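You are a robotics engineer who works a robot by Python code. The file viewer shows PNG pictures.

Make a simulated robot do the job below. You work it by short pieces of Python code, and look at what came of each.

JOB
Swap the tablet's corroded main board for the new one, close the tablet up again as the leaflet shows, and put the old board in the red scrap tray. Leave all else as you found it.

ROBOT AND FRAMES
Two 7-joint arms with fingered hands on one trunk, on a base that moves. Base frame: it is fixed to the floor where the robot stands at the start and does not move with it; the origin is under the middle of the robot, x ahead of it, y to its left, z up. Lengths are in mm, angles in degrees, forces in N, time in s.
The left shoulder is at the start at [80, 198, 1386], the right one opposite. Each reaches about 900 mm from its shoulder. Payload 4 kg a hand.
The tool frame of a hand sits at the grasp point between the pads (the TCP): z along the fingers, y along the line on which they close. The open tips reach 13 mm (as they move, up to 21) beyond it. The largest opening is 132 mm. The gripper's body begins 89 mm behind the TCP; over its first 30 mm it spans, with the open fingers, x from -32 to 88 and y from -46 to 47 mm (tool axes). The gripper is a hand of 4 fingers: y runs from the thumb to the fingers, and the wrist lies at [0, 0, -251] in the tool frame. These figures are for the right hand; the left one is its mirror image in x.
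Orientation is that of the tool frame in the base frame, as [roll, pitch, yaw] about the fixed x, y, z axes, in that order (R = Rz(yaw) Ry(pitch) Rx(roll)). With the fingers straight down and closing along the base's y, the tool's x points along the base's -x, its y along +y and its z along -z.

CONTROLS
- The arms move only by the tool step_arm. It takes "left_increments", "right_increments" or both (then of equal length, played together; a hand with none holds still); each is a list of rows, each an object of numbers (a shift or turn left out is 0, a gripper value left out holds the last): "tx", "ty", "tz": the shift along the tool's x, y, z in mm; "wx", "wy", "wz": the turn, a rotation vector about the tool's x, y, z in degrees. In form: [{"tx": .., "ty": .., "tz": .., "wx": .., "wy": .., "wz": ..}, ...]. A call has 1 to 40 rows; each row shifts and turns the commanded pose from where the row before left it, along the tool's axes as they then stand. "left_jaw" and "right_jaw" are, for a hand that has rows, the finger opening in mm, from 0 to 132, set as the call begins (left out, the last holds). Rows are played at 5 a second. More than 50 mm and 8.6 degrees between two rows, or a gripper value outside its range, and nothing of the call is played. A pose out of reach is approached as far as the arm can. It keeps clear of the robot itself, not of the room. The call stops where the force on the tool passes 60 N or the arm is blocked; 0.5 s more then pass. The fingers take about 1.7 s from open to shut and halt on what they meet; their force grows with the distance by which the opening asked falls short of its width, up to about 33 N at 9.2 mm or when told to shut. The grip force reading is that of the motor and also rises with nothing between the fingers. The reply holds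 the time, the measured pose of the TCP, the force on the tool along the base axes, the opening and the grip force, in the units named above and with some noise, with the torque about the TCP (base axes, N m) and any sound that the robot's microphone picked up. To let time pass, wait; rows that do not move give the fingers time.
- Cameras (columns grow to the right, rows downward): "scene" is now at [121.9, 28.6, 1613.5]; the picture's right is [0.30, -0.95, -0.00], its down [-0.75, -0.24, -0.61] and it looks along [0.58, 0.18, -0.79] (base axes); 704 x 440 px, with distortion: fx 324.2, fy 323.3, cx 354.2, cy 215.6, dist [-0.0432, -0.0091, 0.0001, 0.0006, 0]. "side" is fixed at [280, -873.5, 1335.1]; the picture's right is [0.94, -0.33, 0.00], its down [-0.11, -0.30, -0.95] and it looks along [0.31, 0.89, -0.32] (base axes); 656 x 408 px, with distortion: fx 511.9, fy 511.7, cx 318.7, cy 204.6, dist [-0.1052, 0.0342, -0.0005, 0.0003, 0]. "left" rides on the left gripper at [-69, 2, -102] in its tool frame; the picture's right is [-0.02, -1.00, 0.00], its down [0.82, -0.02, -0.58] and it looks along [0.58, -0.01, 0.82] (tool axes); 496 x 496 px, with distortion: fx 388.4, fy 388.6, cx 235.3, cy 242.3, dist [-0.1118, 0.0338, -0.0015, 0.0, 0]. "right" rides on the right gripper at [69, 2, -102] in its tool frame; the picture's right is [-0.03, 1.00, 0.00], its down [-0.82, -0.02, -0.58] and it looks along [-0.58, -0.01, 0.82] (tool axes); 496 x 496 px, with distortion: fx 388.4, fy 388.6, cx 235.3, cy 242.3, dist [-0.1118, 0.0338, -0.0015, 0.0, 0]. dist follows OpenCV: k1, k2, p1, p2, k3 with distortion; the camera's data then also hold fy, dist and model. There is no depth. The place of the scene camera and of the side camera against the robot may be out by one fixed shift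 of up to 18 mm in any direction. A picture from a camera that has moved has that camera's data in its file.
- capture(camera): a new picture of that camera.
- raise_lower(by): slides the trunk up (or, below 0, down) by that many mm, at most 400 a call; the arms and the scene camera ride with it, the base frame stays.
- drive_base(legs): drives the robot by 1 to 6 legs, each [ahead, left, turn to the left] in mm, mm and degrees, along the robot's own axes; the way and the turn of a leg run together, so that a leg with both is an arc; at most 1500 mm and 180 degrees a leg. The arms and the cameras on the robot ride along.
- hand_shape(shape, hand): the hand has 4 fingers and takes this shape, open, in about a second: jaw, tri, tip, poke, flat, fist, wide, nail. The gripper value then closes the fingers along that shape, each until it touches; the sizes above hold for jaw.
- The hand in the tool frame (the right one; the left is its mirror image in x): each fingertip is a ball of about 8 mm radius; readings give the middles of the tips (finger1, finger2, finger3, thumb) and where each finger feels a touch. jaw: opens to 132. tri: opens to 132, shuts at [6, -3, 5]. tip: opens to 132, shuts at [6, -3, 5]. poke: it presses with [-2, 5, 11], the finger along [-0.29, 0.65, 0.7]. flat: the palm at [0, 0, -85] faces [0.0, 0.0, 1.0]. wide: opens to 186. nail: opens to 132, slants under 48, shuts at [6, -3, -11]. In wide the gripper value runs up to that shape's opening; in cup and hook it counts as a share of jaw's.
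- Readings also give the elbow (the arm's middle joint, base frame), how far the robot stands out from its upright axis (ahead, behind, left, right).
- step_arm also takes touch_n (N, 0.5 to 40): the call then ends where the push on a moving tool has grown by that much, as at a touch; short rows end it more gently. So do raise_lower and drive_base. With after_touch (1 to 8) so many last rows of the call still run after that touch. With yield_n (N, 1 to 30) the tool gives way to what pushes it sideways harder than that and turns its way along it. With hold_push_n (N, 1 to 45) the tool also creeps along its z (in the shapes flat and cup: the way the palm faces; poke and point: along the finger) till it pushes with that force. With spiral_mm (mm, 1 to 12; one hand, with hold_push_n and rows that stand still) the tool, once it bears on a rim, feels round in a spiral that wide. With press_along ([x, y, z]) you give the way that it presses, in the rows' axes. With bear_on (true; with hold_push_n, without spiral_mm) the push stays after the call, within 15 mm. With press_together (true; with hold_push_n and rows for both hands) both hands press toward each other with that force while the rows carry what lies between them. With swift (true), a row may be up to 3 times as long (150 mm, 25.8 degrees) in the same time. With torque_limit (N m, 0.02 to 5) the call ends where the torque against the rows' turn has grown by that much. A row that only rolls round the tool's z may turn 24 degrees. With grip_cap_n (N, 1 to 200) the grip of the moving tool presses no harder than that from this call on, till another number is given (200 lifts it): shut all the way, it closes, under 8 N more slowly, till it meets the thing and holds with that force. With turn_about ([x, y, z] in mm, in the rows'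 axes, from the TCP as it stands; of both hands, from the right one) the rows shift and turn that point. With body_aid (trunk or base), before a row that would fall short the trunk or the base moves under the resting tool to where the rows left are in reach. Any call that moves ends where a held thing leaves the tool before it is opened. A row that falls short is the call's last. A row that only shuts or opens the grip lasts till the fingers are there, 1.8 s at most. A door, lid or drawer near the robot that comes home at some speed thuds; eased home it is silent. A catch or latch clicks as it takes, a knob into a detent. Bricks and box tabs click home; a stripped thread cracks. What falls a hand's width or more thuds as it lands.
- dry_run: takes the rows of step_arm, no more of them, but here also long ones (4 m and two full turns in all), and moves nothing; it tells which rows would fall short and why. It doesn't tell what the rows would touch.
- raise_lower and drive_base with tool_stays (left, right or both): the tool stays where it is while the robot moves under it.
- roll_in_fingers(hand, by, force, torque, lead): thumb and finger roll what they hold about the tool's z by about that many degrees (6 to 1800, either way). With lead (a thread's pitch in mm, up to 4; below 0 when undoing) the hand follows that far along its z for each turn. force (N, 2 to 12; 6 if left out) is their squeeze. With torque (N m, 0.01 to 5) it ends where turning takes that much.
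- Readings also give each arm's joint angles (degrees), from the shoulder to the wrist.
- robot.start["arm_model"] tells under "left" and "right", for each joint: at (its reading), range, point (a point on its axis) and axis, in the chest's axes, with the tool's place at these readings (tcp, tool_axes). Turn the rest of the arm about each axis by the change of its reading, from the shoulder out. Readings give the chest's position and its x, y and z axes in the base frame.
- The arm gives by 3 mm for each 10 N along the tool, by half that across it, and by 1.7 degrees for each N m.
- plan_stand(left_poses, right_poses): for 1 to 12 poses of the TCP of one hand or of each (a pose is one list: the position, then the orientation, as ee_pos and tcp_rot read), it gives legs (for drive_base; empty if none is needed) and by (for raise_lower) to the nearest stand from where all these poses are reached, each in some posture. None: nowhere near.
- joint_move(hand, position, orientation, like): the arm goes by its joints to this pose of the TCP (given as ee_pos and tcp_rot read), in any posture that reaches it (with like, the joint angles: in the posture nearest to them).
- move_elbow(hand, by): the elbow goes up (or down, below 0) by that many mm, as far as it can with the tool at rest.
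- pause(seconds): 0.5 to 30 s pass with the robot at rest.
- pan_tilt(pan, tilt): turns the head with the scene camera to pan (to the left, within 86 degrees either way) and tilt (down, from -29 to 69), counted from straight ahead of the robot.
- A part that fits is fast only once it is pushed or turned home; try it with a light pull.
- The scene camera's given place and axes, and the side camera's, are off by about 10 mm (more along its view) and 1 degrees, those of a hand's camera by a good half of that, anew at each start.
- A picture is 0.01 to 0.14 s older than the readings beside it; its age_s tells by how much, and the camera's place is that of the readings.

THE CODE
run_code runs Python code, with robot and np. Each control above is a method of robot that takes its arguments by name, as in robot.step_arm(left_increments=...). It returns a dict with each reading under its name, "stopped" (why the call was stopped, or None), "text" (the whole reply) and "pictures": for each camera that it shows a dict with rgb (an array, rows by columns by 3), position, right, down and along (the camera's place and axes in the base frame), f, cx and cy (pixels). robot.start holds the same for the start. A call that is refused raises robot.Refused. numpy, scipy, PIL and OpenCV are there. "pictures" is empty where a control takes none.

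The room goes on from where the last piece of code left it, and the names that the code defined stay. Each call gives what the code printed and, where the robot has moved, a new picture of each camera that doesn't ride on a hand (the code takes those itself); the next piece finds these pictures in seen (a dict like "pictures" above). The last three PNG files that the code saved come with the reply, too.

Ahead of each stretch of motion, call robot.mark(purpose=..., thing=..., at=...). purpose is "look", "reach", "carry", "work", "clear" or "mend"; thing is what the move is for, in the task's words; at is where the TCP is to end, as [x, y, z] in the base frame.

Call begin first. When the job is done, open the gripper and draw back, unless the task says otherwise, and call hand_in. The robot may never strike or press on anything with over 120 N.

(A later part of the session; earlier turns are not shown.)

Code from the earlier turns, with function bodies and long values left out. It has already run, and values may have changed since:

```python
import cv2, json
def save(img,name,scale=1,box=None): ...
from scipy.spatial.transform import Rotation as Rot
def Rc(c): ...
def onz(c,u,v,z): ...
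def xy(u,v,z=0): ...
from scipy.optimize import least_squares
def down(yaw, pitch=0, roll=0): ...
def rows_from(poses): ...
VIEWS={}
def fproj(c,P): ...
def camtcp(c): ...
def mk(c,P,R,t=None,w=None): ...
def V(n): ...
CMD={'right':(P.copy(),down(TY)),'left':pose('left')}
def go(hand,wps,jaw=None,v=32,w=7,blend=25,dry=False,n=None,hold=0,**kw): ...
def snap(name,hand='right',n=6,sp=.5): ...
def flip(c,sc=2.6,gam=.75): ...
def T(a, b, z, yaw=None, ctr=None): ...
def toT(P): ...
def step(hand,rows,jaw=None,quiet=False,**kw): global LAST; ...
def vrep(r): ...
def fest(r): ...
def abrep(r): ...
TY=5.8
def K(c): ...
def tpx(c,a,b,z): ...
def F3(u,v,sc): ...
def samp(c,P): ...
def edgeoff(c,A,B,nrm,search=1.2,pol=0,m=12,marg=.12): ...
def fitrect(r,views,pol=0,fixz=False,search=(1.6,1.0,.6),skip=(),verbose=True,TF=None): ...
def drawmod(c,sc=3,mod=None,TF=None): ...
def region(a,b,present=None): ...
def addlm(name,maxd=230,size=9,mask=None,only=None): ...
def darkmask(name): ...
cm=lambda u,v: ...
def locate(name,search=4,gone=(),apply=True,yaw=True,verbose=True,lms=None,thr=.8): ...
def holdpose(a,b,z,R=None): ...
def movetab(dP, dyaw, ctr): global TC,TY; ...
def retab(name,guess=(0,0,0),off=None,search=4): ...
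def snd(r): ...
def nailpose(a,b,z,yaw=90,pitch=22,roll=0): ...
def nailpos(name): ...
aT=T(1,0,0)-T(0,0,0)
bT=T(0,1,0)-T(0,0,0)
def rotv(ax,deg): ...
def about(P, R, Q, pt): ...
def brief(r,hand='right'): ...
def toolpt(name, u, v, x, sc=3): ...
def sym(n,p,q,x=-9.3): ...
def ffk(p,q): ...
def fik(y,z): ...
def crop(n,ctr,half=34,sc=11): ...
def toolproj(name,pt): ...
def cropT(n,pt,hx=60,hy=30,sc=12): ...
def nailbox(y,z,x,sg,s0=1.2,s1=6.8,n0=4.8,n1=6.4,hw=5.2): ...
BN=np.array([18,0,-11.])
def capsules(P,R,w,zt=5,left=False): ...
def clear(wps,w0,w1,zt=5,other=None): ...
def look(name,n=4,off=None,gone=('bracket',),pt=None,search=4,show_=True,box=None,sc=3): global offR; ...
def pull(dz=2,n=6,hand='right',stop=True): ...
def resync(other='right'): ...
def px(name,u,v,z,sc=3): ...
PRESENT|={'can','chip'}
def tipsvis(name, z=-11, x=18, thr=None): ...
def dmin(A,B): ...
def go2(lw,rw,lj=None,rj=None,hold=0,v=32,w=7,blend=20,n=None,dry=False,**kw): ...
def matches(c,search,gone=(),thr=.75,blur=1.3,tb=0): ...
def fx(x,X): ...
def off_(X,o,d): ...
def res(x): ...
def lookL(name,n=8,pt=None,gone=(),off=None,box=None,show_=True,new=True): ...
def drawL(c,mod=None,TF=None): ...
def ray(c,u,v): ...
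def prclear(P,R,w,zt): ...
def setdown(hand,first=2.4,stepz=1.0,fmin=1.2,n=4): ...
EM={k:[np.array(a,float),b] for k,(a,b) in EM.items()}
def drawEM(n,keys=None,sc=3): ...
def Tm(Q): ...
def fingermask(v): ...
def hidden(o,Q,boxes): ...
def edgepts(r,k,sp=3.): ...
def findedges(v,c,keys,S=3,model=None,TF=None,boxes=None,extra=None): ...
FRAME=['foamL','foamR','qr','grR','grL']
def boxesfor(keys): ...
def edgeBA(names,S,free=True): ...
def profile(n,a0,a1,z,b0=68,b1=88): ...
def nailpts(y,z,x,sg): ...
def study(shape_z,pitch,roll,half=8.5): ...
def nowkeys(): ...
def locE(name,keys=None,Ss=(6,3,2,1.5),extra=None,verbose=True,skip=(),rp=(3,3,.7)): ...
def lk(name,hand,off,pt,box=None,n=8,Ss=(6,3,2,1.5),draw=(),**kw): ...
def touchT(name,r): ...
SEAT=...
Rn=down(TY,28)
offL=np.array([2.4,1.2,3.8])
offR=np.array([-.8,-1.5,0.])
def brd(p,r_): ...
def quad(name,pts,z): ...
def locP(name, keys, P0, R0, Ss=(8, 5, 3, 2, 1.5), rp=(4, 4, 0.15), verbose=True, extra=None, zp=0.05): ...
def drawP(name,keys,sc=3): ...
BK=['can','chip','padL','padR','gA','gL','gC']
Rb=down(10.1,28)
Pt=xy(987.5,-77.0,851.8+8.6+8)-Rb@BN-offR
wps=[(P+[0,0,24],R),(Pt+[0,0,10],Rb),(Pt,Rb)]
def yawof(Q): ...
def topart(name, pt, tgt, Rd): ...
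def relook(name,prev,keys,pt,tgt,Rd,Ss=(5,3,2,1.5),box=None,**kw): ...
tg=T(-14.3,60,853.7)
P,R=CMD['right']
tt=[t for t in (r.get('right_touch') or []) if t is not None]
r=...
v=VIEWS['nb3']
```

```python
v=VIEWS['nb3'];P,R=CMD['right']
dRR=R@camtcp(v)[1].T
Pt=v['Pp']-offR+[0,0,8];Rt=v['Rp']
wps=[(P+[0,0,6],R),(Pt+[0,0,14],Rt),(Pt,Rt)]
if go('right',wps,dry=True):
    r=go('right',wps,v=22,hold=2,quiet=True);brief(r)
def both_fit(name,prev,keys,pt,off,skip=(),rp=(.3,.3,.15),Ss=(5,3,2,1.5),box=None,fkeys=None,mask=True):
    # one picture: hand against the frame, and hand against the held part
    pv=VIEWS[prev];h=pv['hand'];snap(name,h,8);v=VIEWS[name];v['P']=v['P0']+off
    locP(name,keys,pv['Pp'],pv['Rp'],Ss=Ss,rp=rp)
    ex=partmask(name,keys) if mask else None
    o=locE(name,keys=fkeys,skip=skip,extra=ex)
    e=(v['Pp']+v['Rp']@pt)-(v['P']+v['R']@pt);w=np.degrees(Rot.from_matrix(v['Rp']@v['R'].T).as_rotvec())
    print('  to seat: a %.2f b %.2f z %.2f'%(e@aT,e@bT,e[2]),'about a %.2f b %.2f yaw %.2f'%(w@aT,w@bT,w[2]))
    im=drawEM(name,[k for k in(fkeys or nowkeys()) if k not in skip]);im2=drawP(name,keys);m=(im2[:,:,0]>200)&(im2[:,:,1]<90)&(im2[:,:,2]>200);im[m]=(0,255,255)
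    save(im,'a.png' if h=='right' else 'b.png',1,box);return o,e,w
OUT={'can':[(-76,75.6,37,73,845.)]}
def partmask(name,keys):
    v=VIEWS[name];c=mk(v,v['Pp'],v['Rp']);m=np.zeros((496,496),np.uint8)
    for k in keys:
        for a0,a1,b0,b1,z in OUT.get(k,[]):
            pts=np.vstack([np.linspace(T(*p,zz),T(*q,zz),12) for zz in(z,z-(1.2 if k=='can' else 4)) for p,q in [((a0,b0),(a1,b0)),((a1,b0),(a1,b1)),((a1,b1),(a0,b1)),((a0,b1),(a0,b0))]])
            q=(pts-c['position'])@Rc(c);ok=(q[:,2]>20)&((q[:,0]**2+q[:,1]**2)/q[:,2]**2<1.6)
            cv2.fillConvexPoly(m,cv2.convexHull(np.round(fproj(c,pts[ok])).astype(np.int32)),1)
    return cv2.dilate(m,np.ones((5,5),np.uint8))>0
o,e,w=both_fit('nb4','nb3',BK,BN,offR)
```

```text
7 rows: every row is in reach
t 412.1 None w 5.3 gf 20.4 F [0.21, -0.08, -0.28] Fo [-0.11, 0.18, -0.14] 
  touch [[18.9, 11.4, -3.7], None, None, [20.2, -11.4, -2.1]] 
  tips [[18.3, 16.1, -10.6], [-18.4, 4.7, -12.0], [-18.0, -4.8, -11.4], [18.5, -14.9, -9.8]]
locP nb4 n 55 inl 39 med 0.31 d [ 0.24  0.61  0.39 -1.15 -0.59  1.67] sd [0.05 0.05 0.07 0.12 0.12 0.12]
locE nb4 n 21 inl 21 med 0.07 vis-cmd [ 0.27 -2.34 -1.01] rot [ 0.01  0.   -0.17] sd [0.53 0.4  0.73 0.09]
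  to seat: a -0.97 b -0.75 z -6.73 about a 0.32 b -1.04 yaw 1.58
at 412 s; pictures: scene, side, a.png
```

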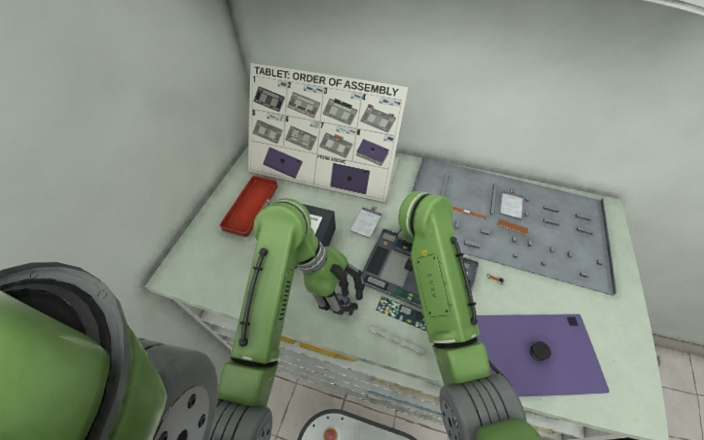

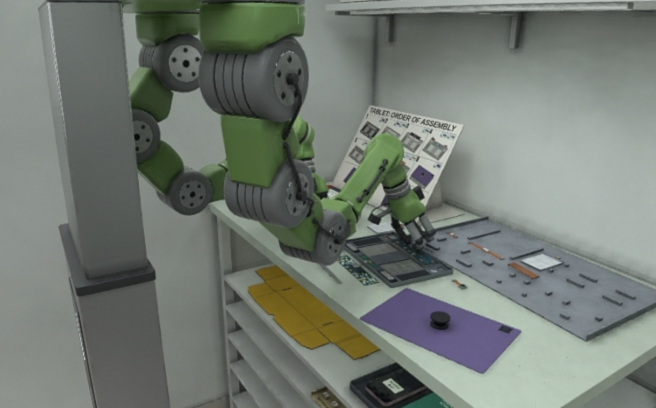

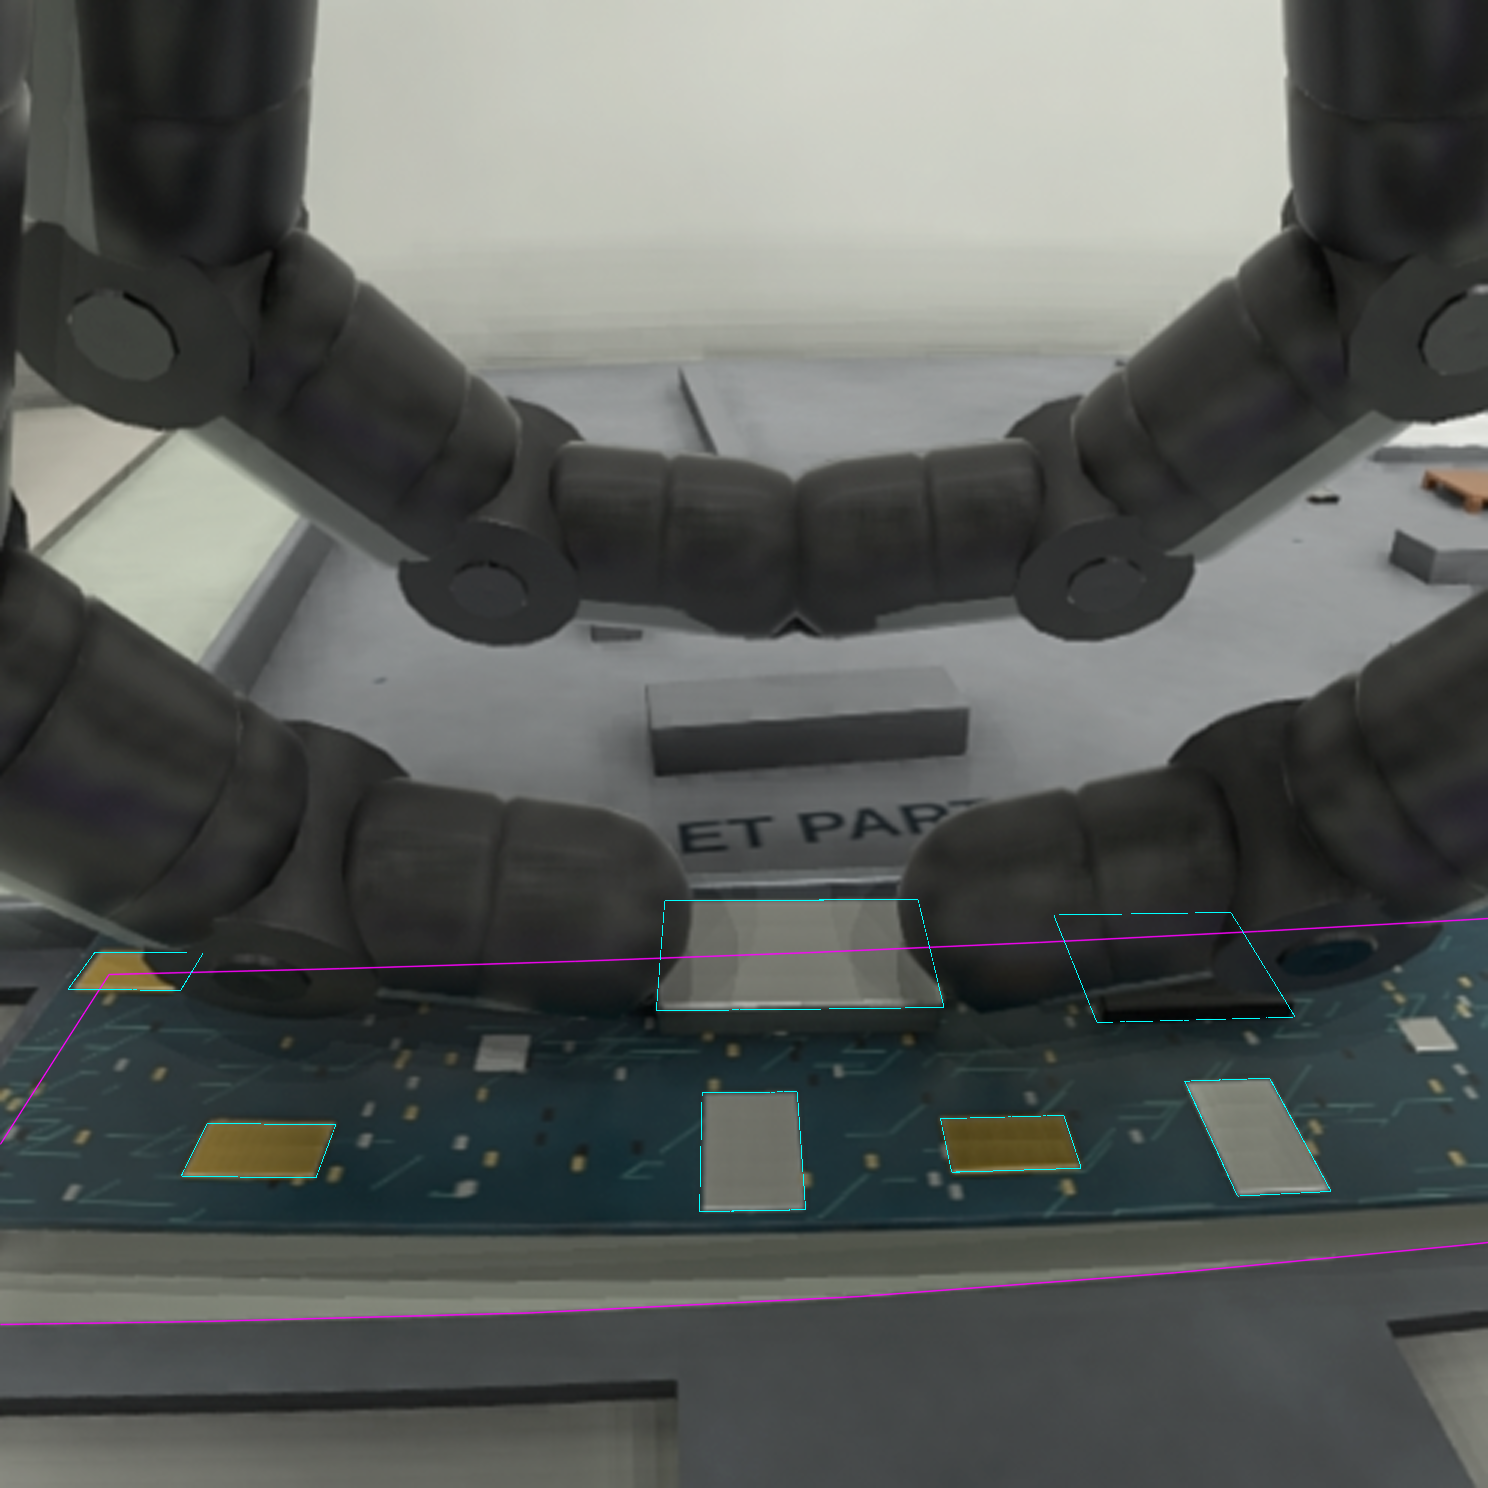

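```python
for nm,pts in [('b1',[(661,1389),(1408,1358)]),('b2',[(200+453,650+645)]),('b3',[(200+449,650+633)]),('nb4',[(677,1382),(1388,1322)])]:
    print(nm,[np.round(toT(px(nm,u_,v_,846.15))[:2],2).tolist() for u_,v_ in pts])
for nm,pts in [('b1',[(679,794),(994,776)]),('b2',[(200+476,650+79),(200+798,650+61)]),('nb4',[(655,776),(966,752)])]:
    print(nm,[np.round(toT(px(nm,u_,v_,844.6))[:2],2).tolist() for u_,v_ in pts])
v=VIEWS['nb4']
ob=findedges(v,V('nb4'),nowkeys(),2,boxes=boxesfor(nowkeys()),extra=partmask('nb4',BK))
from collections import Counter;print(Counter((o[0],o[1]) for o in ob))
save(flip(v,3),'a.png',1.5,(500,1150,1488,1488))
```

```text
b1 [[-24.19, 31.44], [23.54, 31.34]]
b2 [[-24.29, 31.23]]
b3 [[-23.98, 31.44]]
nb4 [[-23.25, 31.23], [23.62, 31.39]]
b1 [[-27.41, 111.26], [11.82, 114.75]]
b2 [[-27.47, 111.16], [11.73, 115.01]]
nb4 [[-26.51, 109.83], [12.01, 113.44]]
Counter({('bedL', 3): 10, ('pkBoard', 2): 9, ('bedR', 0): 2})
at 412 s; pictures: a.png
```

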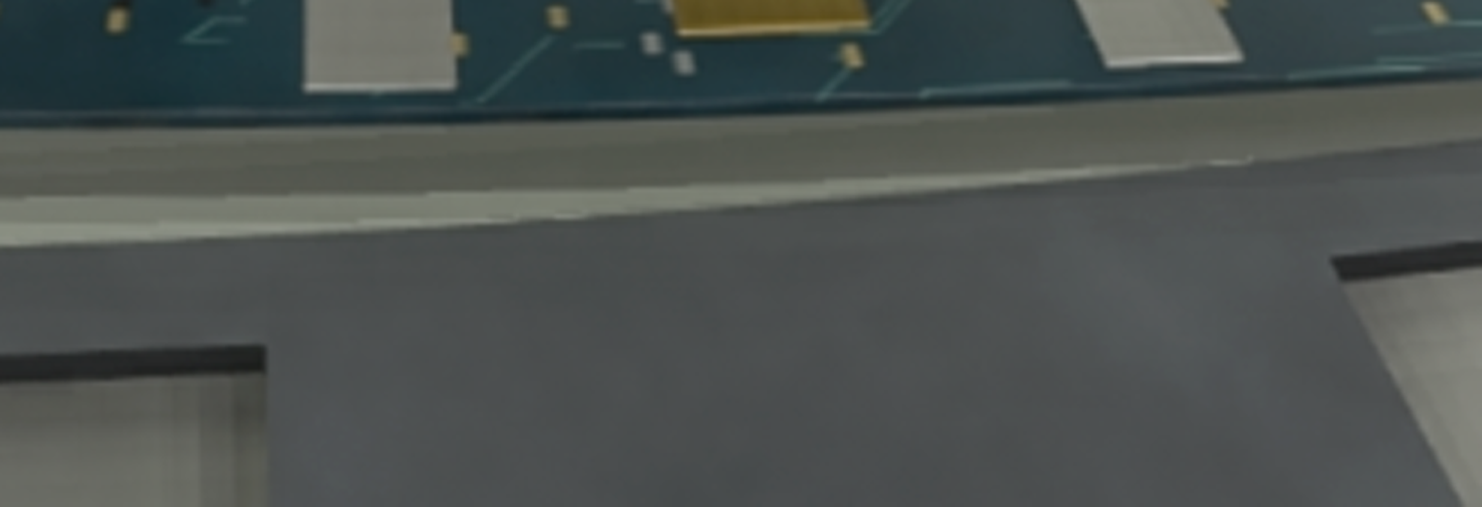

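```python
EDG={'cL':(1,3),'cR':(0,3),'cL2':(0,3),'cR2':(1,3)}
if 'findedges0' not in globals():findedges0=findedges
def findedges(v,c,keys,S=3,**kw):
    return [o for o in findedges0(v,c,keys,S,**kw) if o[1] in EDG.get(o[0],(0,1,2,3))]
EM['cL']=[np.array([-45,-24.15,22,31.42,846.15]),'pocket'];EM['cR']=[np.array([23.5,34,22,31.38,846.15]),'pocket']
def nowkeys():
    k=FRAME+[x for x in('batR','batL','copper','tabL','tabS','card','cam','can','chip') if x in PRESENT]
    if 'card' in PRESENT:k.append('cardlab')
    if 'board' in PRESENT and 'bracket' not in PRESENT:k+=['padL','padR']
    if 'board' in PRESENT:k+=[g for g,p in(('gA','card'),('gL','batL'),('gC','tabL')) if p not in PRESENT]
    if 'copper' in PRESENT:k=[x for x in k if x not in('can','chip')]
    k+=[b for b,p in(('bedR','batR'),('bedL','batL'),('cR','batR'),('cL','batL')) if p not in PRESENT]
    return k+[b for b,p in(('pkCard','card'),('pkCam','cam'),('pkBoard','board'),('sock','tabS')) if p not in PRESENT and b in EM]
def toseat(name,pt):
    v=VIEWS[name];e=(v['Pp']+v['Rp']@pt)-(v['P']+v['R']@pt);w=np.degrees(Rot.from_matrix(v['Rp']@v['R'].T).as_rotvec())
    print('  to seat: a %.2f b %.2f z %.2f'%(e@aT,e@bT,e[2]),'about a %.2f b %.2f yaw %.2f'%(w@aT,w@bT,w[2]));return e,w
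for nm in('b1','b3'):
    v=VIEWS[nm];Pk,Rk=v['P'].copy(),v['R'].copy();locE(nm,keys=['cL','cR','bedL','bedR'],Ss=(3,2));print(nm,np.round(v['P']-Pk,2));v['P'],v['R']=Pk,Rk
v=VIEWS['nb4'];o=locE('nb4',extra=partmask('nb4',BK));e,w=toseat('nb4',BN)
print([np.round(toT(px('nb4',u_,v_,844.6))[:2],2).tolist() for u_,v_ in [(655,776),(966,752)]])
```

```text
locE b1 n 18 inl 18 med 0.10 vis-cmd [-0.58 -1.54  0.35] rot [ 0.01  0.   -0.22] sd [3.2  2.47 4.42 0.14]
b1 [-0.32 -0.08  0.34]
locE b3 n 16 inl 16 med 0.12 vis-cmd [-1.31 -2.21  1.34] rot [ 0.01  0.   -0.19] sd [3.75 5.99 4.68 0.15]
b3 [-0.21 -0.03  0.13]
locE nb4 n 36 inl 36 med 0.13 vis-cmd [ 0.55 -2.74 -1.43] rot [ 0.01 -0.02 -0.21] sd [0.07 0.06 0.13 0.07]
  to seat: a -1.37 b -0.99 z -6.29 about a 0.30 b -1.04 yaw 1.62
[[-26.04, 109.37], [12.25, 112.93]]
at 412 s; pictures: none, as the robot has not moved
```

```python
def patches(lst,r=30,sc=5):
    rows=[]
    for nm,pts in lst:
        im=flip(dict(VIEWS[nm],hand='right'),3,.6);im=cv2.copyMakeBorder(im,r,r,r,r,cv2.BORDER_CONSTANT);row=[]
        for u_,v_ in pts:
            p=cv2.resize(im[v_:v_+2*r+1,u_:u_+2*r+1],None,fx=sc,fy=sc,interpolation=cv2.INTER_CUBIC).copy();c=int((r+.5)*sc);cv2.drawMarker(p,(c,c),(255,0,0),cv2.MARKER_CROSS,14,1);row.append(p)
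        rows.append(np.hstack(row))
    return np.vstack(rows)
pb1=[(661,1389),(1408,1358),(679,794),(994,776)];pn4=[(677,1381),(1387,1321),(655,776),(966,752)]
save(patches([('b1',pb1),('nb4',pn4)]),'a.png')
def solvepts(name,X,pts,rp=(3,3,.7)):
    v=VIEWS[name];R0=camtcp(v)[1];P0=v['P'].copy();p=np.array([(495-((u_+.5)/3-.5),495-((v_+.5)/3-.5)) for u_,v_ in pts])
    cam=lambda x:mk(v,P0+x[:3],Rot.from_rotvec(np.radians(x[3:])).as_matrix()@R0)
    r=least_squares(lambda x:np.r_[(fproj(cam(x),X)-p).ravel(),x[:3]*.02,(x[3:]-[0,0,-.15])*rp],np.zeros(6));x=r.x
    v['P']=P0+x[:3];v['R']=Rot.from_rotvec(np.radians(x[3:])).as_matrix()@R0;print('res',np.round(r.fun[:2*len(p)],2),'vis-cmd',np.round(v['P']-v['P0'],2),np.round(x[3:],2))
X=np.array([px('b1',u_,v_,z) for (u_,v_),z in zip(pb1,(846.15,846.15,844.6,844.6))])
solvepts('nb4',X,pn4);toseat('nb4',BN)
solvepts('nb4',X[:2],pn4[:2]);toseat('nb4',BN)
solvepts('nb4',X[2:],pn4[2:]);toseat('nb4',BN)
```

```text
res [-0.07  0.35 -0.12 -0.29  0.19 -0.06  0.13 -0.07] vis-cmd [-0.59 -1.66  0.3 ] [ 0.08  0.06 -0.3 ]
  to seat: a -0.18 b 0.05 z -8.06 about a 0.37 b -1.11 yaw 1.70
res [ 0.    0.04 -0.   -0.04] vis-cmd [-0.52 -1.81  0.28] [ 0.01  0.   -0.49]
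  to seat: a -0.26 b -0.01 z -8.02 about a 0.32 b -1.05 yaw 1.89
res [ 0.01  0.07 -0.01 -0.07] vis-cmd [-0.67 -1.59  0.27] [ 0.01  0.   -0.28]
  to seat: a -0.10 b 0.13 z -8.01 about a 0.32 b -1.05 yaw 1.69
at 412 s; pictures: a.png
```

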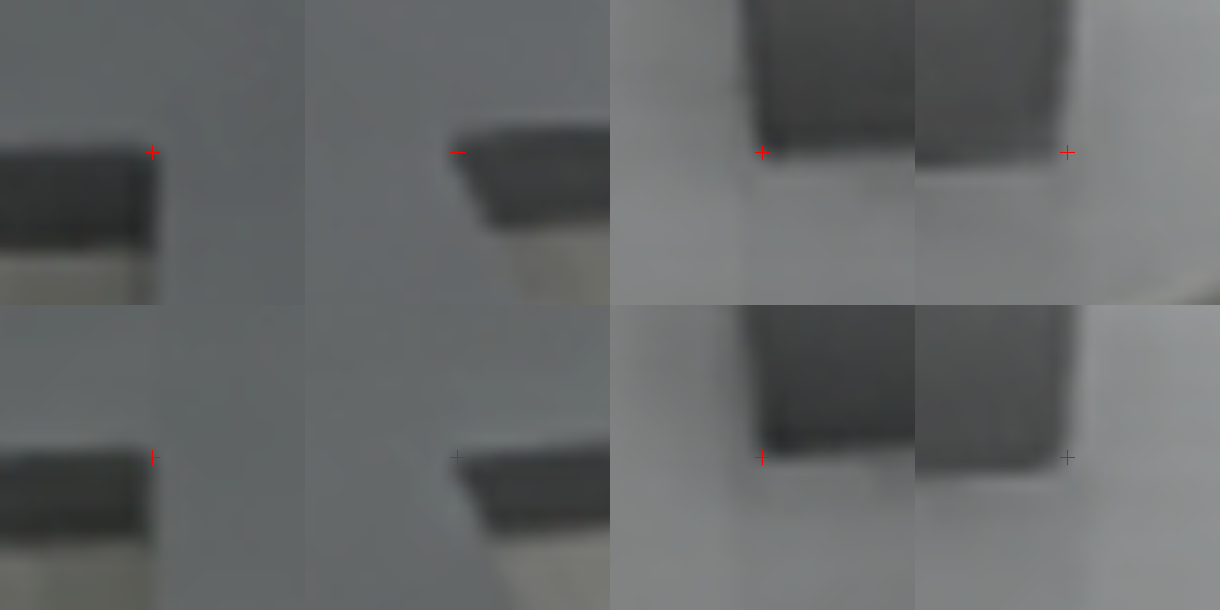

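```python
solvepts('nb4',X,pn4);e,w=toseat('nb4',BN);offR=VIEWS['nb4']['P']-VIEWS['nb4']['P0'];XB=X
def seatmove(h,pt,e,w,dz):
    P,R=CMD[h];P2,R2=about(P,R,Rot.from_rotvec(np.radians(w)).as_matrix(),pt);return P2+e+[0,0,dz],R2
r=go('right',[seatmove('right',BN,e,w,3.2)],n=4,hold=2,quiet=True);brief(r)
def tmatch(name,ref,X,r=7,S=5):
    # find the points X, seen in view ref, in view name (plane-warped patches)
    v=VIEWS[name];c=V(name);cr=V(ref);g=lambda im:cv2.cvtColor(im,cv2.COLOR_RGB2GRAY).astype(np.float32);G=g(v['rgb']);GR=g(VIEWS[ref]['rgb']);out=[]
    for x in X:
        p=fproj(c,x)[0];k=4;t=np.arange(-r*k,r*k+1)/k;UU,VV=np.meshgrid(p[0]+t,p[1]+t)
        cs=np.array([onz(c,p[0]+du,p[1]+dv,x[2]) for du,dv in[(0,0),(3,0),(0,3)]]);pr=fproj(cr,cs);A=np.c_[pr[1]-pr[0],pr[2]-pr[0]]/3
        tpl=cv2.remap(GR,(pr[0,0]+A[0,0]*(UU-p[0])+A[0,1]*(VV-p[1])).astype(np.float32),(pr[0,1]+A[1,0]*(UU-p[0])+A[1,1]*(VV-p[1])).astype(np.float32),cv2.INTER_CUBIC)
        t2=np.arange(-(r+S)*k,(r+S)*k+1)/k;U2,V2=np.meshgrid(p[0]+t2,p[1]+t2);big=cv2.remap(G,U2.astype(np.float32),V2.astype(np.float32),cv2.INTER_CUBIC)
        m=cv2.matchTemplate(big,tpl,cv2.TM_CCOEFF_NORMED);j,i=np.unravel_index(m.argmax(),m.shape);q=p+np.array([i,j])/k-S
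        out.append(((495-q[0]+.5)*3-.5,(495-q[1]+.5)*3-.5));print('   match %.2f'%m.max(),np.round(q-p,2),end='')
    print();return out
snap('nb5','right',8);v=VIEWS['nb5'];v['P']=v['P0']+offR
locP('nb5',BK,VIEWS['nb4']['Pp'],VIEWS['nb4']['Rp'],Ss=(5,3,2,1.5),rp=(.3,.3,.15))
solvepts('nb5',XB,tmatch('nb5','b1',XB));e,w=toseat('nb5',BN);save(drawP('nb5',BK),'a.png',1,(0,650,1488,1488))
```

```text
res [-0.07  0.35 -0.12 -0.29  0.19 -0.06  0.13 -0.07] vis-cmd [-0.59 -1.66  0.3 ] [ 0.08  0.06 -0.3 ]
  to seat: a -0.18 b 0.06 z -8.06 about a 0.37 b -1.11 yaw 1.70
t 413.4 None w 5.3 gf 20.2 F [0.05, 0.17, -0.96] Fo [-0.34, -0.04, 0.19] 
  touch [[18.4, 10.6, -2.7], None, None, [20.0, -11.1, -2.1]] 
  tips [[18.3, 16.1, -10.6], [-18.4, 4.7, -12.0], [-18.0, -4.8, -11.4], [18.5, -14.9, -9.8]]
locP nb5 n 55 inl 37 med 0.33 d [-0.   -0.    0.01 -0.04 -0.01 -0.03] sd [0.05 0.05 0.07 0.12 0.12 0.12]
   match 0.99 [ 0.25 -3.5 ]   match 0.97 [-0.75 -3.  ]   match 0.99 [ 0.5  -1.25]   match 0.99 [ 0.5 -1.5]
res [-0.02 -0.04  0.06  0.02  0.09 -0.15 -0.17  0.2 ] vis-cmd [-0.02 -1.74  0.54] [-0.03 -0.03 -0.12]
  to seat: a -0.06 b -0.57 z -3.49 about a 0.13 b -0.31 yaw 0.18
at 413 s; pictures: scene, side, a.png
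```

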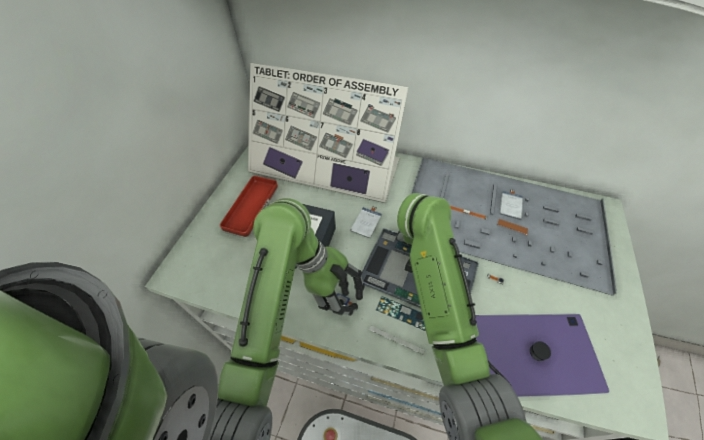

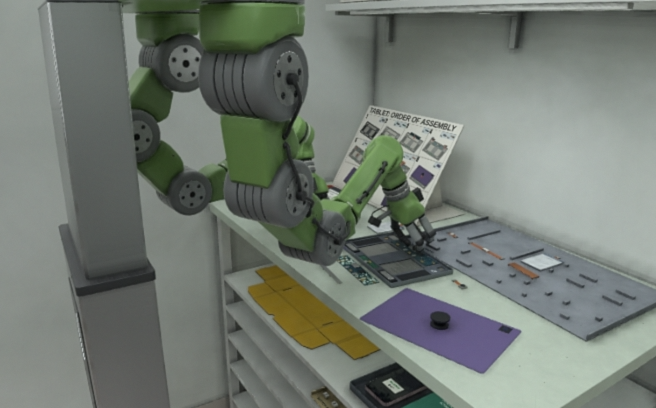

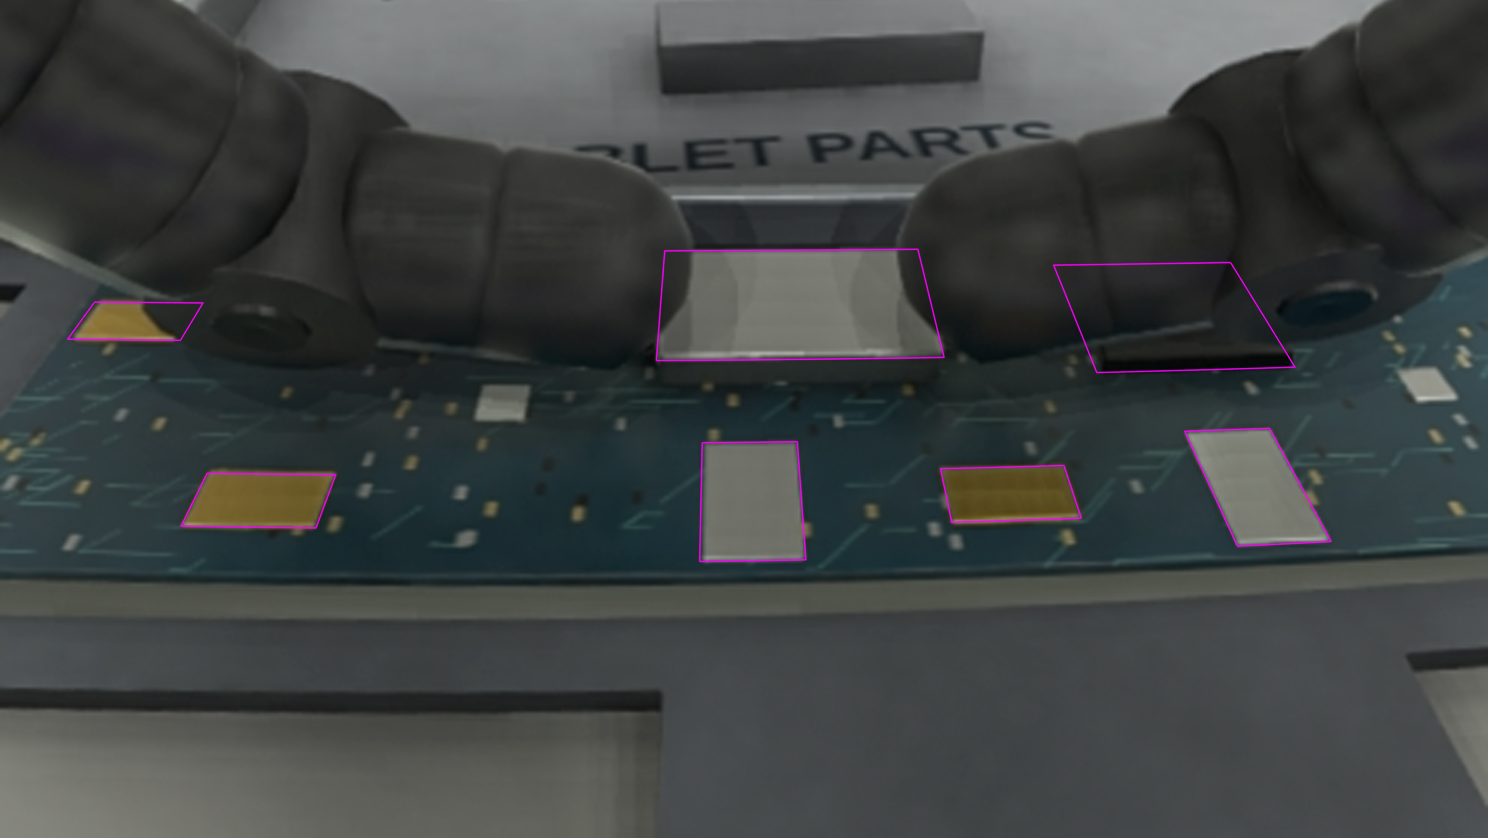

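```python
offR=VIEWS['nb5']['P']-VIEWS['nb5']['P0']
P1,R1=seatmove('right',BN,e,w,2.6);P2,_=seatmove('right',BN,e,w,-0.5)
r=step('right',rows_from([CMD['right'],(P1,R1),((P1+P2)/2,R1),(P2,R1)])+[{'tz':0.}]*3,quiet=True);brief(r)
snap('nb6','right',8);v=VIEWS['nb6'];v['P']=v['P0']+offR
locP('nb6',BK,VIEWS['nb5']['Pp'],VIEWS['nb5']['Rp'],Ss=(5,3,2,1.5),rp=(.3,.3,.15))
solvepts('nb6',XB,tmatch('nb6','b1',XB));e,w=toseat('nb6',BN);save(drawP('nb6',BK),'a.png',1,(0,650,1488,1488))
```

```text
t 414.7 None w 6.1 gf 20.1 F [-1.04, 0.24, 1.38] Fo [0.12, -0.17, 0.18] 
  touch [[20.1, 11.5, -3.0], None, None, [16.3, -10.1, -3.0]] 
  tips [[18.3, 16.1, -10.6], [-18.4, 4.7, -12.0], [-18.0, -4.8, -11.4], [17.1, -15.0, -10.5]]
locP nb6 n 55 inl 44 med 0.35 d [-0.33 -0.03 -0.65 -0.15  0.31 -0.04] sd [0.05 0.05 0.07 0.12 0.12 0.12]
   match 0.98 [-0.5   1.75]   match 0.99 [1.25 2.25]   match 0.99 [0.5 0.5]   match 0.99 [1.  0.5]
res [ 0.02 -0.01  0.    0.04  0.05 -0.08 -0.1   0.03] vis-cmd [-0.45 -1.88  0.59] [-0.02  0.01 -0.2 ]
  to seat: a -0.17 b 0.12 z -0.11 about a -0.22 b -0.03 yaw -0.19
at 415 s; pictures: scene, side, a.png
```

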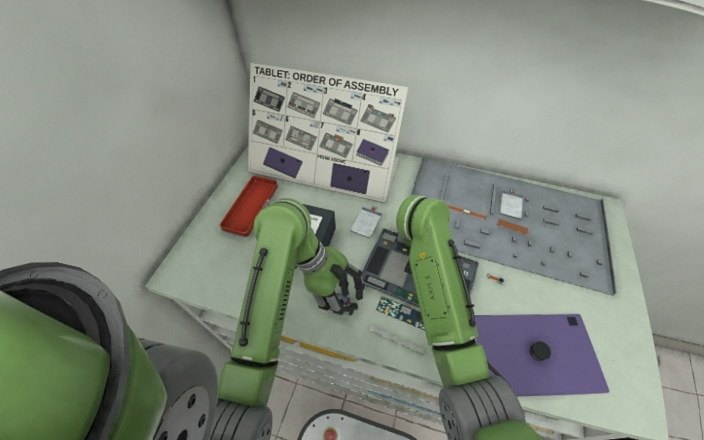

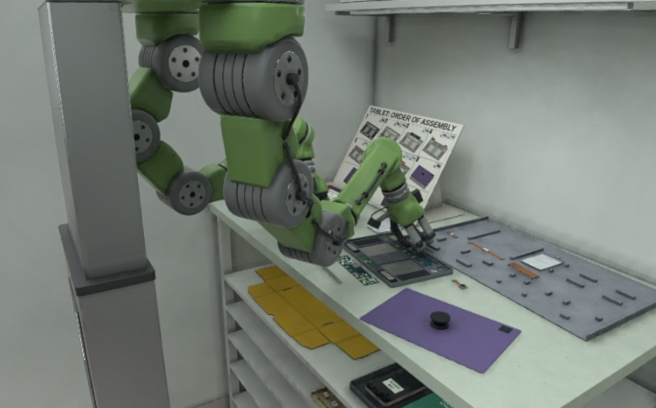

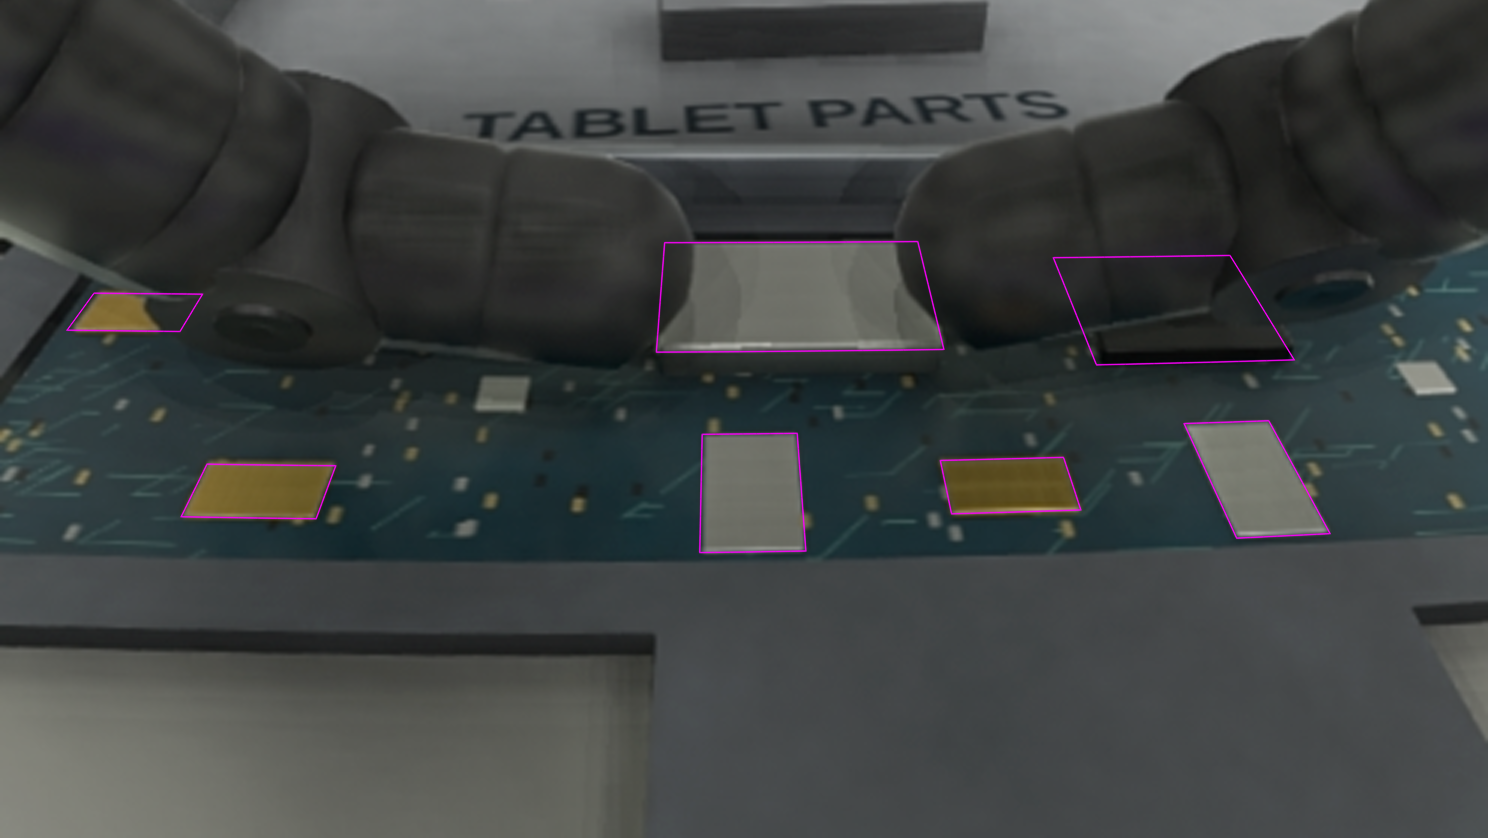

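```python
P,R=CMD['right']
robot.mark(purpose='work',thing='new main board (press it home)',at=list(map(float,P)))
r=go('right',[(P+[0,0,-4],R)],n=2,hold=3,quiet=True);brief(r)
snap('nb7','right',8);v=VIEWS['nb7'];v['P']=v['P0']+offR+[0,0,2.5]
locP('nb7',BK,VIEWS['nb6']['Pp'],VIEWS['nb6']['Rp'],Ss=(8,5,3,2,1.5),rp=(.3,.3,.15))
solvepts('nb7',XB,tmatch('nb7','b1',XB,S=8));e,w=toseat('nb7',BN);save(drawP('nb7',BK),'a.png',1,(0,650,1488,1488))
```

```text
t 415.8 None w 6.1 gf 19.9 F [-0.32, -1.19, 6.75] Fo [-0.02, -0.15, 0.16] 
  touch [[20.1, 10.7, -3.1], None, None, [16.6, -10.9, -2.5]] 
  tips [[17.7, 16.4, -10.6], [-18.4, 4.7, -12.0], [-18.0, -4.8, -11.4], [17.1, -15.0, -10.5]]
locP nb7 n 55 inl 43 med 0.30 d [ 0.07 -0.02 -0.25  0.03  0.06 -0.05] sd [0.05 0.05 0.07 0.12 0.11 0.12]
   match 0.99 [-1.5 -3. ]   match 0.99 [ 2.5 -2.5]   match 0.99 [-0.25 -2.75]   match 0.99 [ 0.5  -2.75]
res [ 0.    0.06 -0.03 -0.04  0.   -0.1   0.03  0.06] vis-cmd [-0.43 -1.67  4.37] [-0.01  0.02 -0.11]
  to seat: a -0.00 b 0.15 z -0.11 about a -0.32 b -0.09 yaw -0.35
at 416 s; pictures: scene, side, a.png
```

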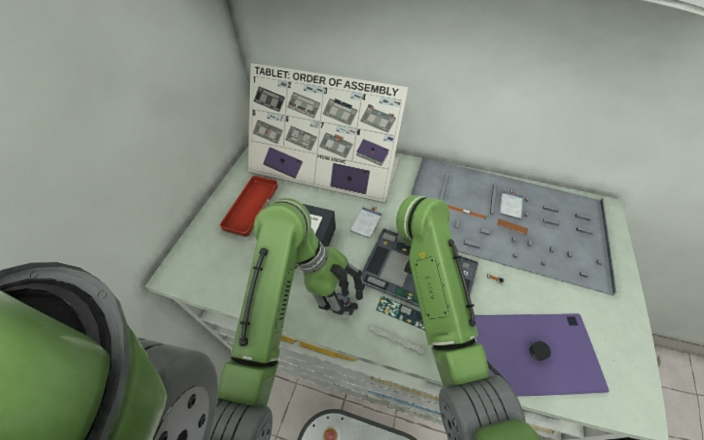

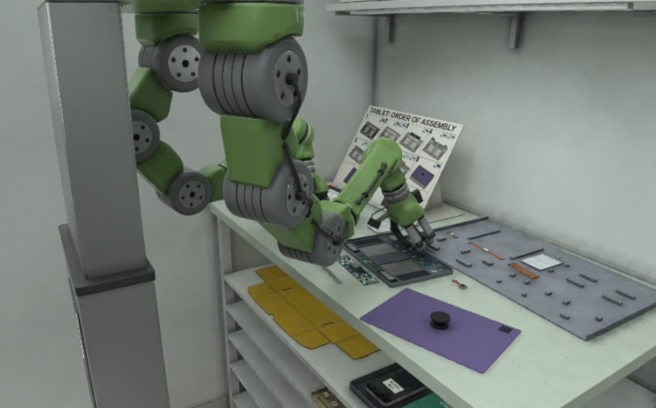

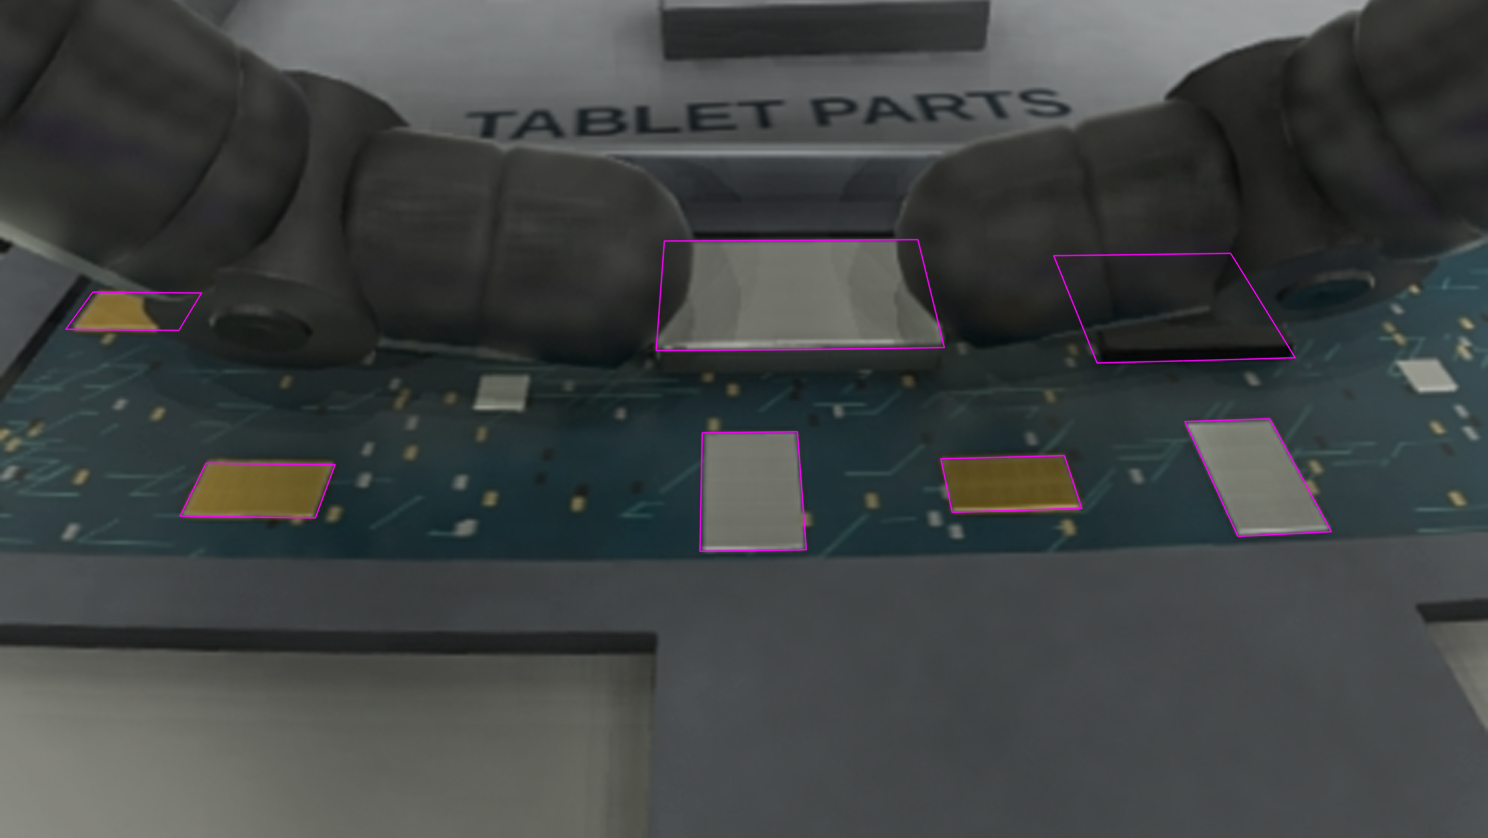

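```python
P,R=CMD['right'];offR=np.array([-.45,-1.8,.5])
robot.mark(purpose='clear',thing='new main board',at=list(map(float,P+[0,0,14])))
r=step('right',rows_from([(P,R),(P+[0,0,3.5],R)]),quiet=True)
P,R=CMD['right']
r=step('right',rows_from([(P,R),(P+[0,0,1],R),(P+[0,0,1.5],R),(P+[0,0,2],R),(P+[0,0,6],R),(P+[0,0,11],R)])+[{'tz':0.}],jaw=21,quiet=True);brief(r)
snap('nb8','right',8);v=VIEWS['nb8'];v['P']=v['P0']+offR
solvepts('nb8',XB,tmatch('nb8','b1',XB,S=6));locP('nb8',BK,v['P'],v['R'],Ss=(4,3,2,1.5),rp=(.3,.3,.15));e,w=toseat('nb8',BN);save(drawP('nb8',BK),'a.png',1,(0,650,1488,1488))
for k in('board','can','chip'):PRESENT.add(k)
```

```text
t 418.7 None w 21.3 gf 0.1 F [0.2, 0.1, 0.1] Fo None 
  touch None 
  tips [[17.9, 18.4, -10.7], [-18.3, 18.3, -11.0], [-18.1, -17.5, -11.2], [17.9, -19.1, -10.0]]
   match 0.99 [-1.25 -2.5 ]   match 0.97 [-2.   -1.75]   match 1.00 [-0.5  -0.75]   match 0.99 [-0.75 -0.5 ]
res [-0.03  0.12 -0.05 -0.1   0.06  0.02  0.09 -0.08] vis-cmd [-0.01 -1.56  0.54] [ 0.03  0.03 -0.06]
locP nb8 n 86 inl 65 med 0.31 d [ 0.37  0.3  -0.29  0.02  0.34  0.12] sd [0.05 0.03 0.07 0.09 0.12 0.08]
  to seat: a -0.22 b 0.41 z -0.16 about a -0.34 b 0.05 yaw 0.12
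at 419 s; pictures: scene, side, a.png
```

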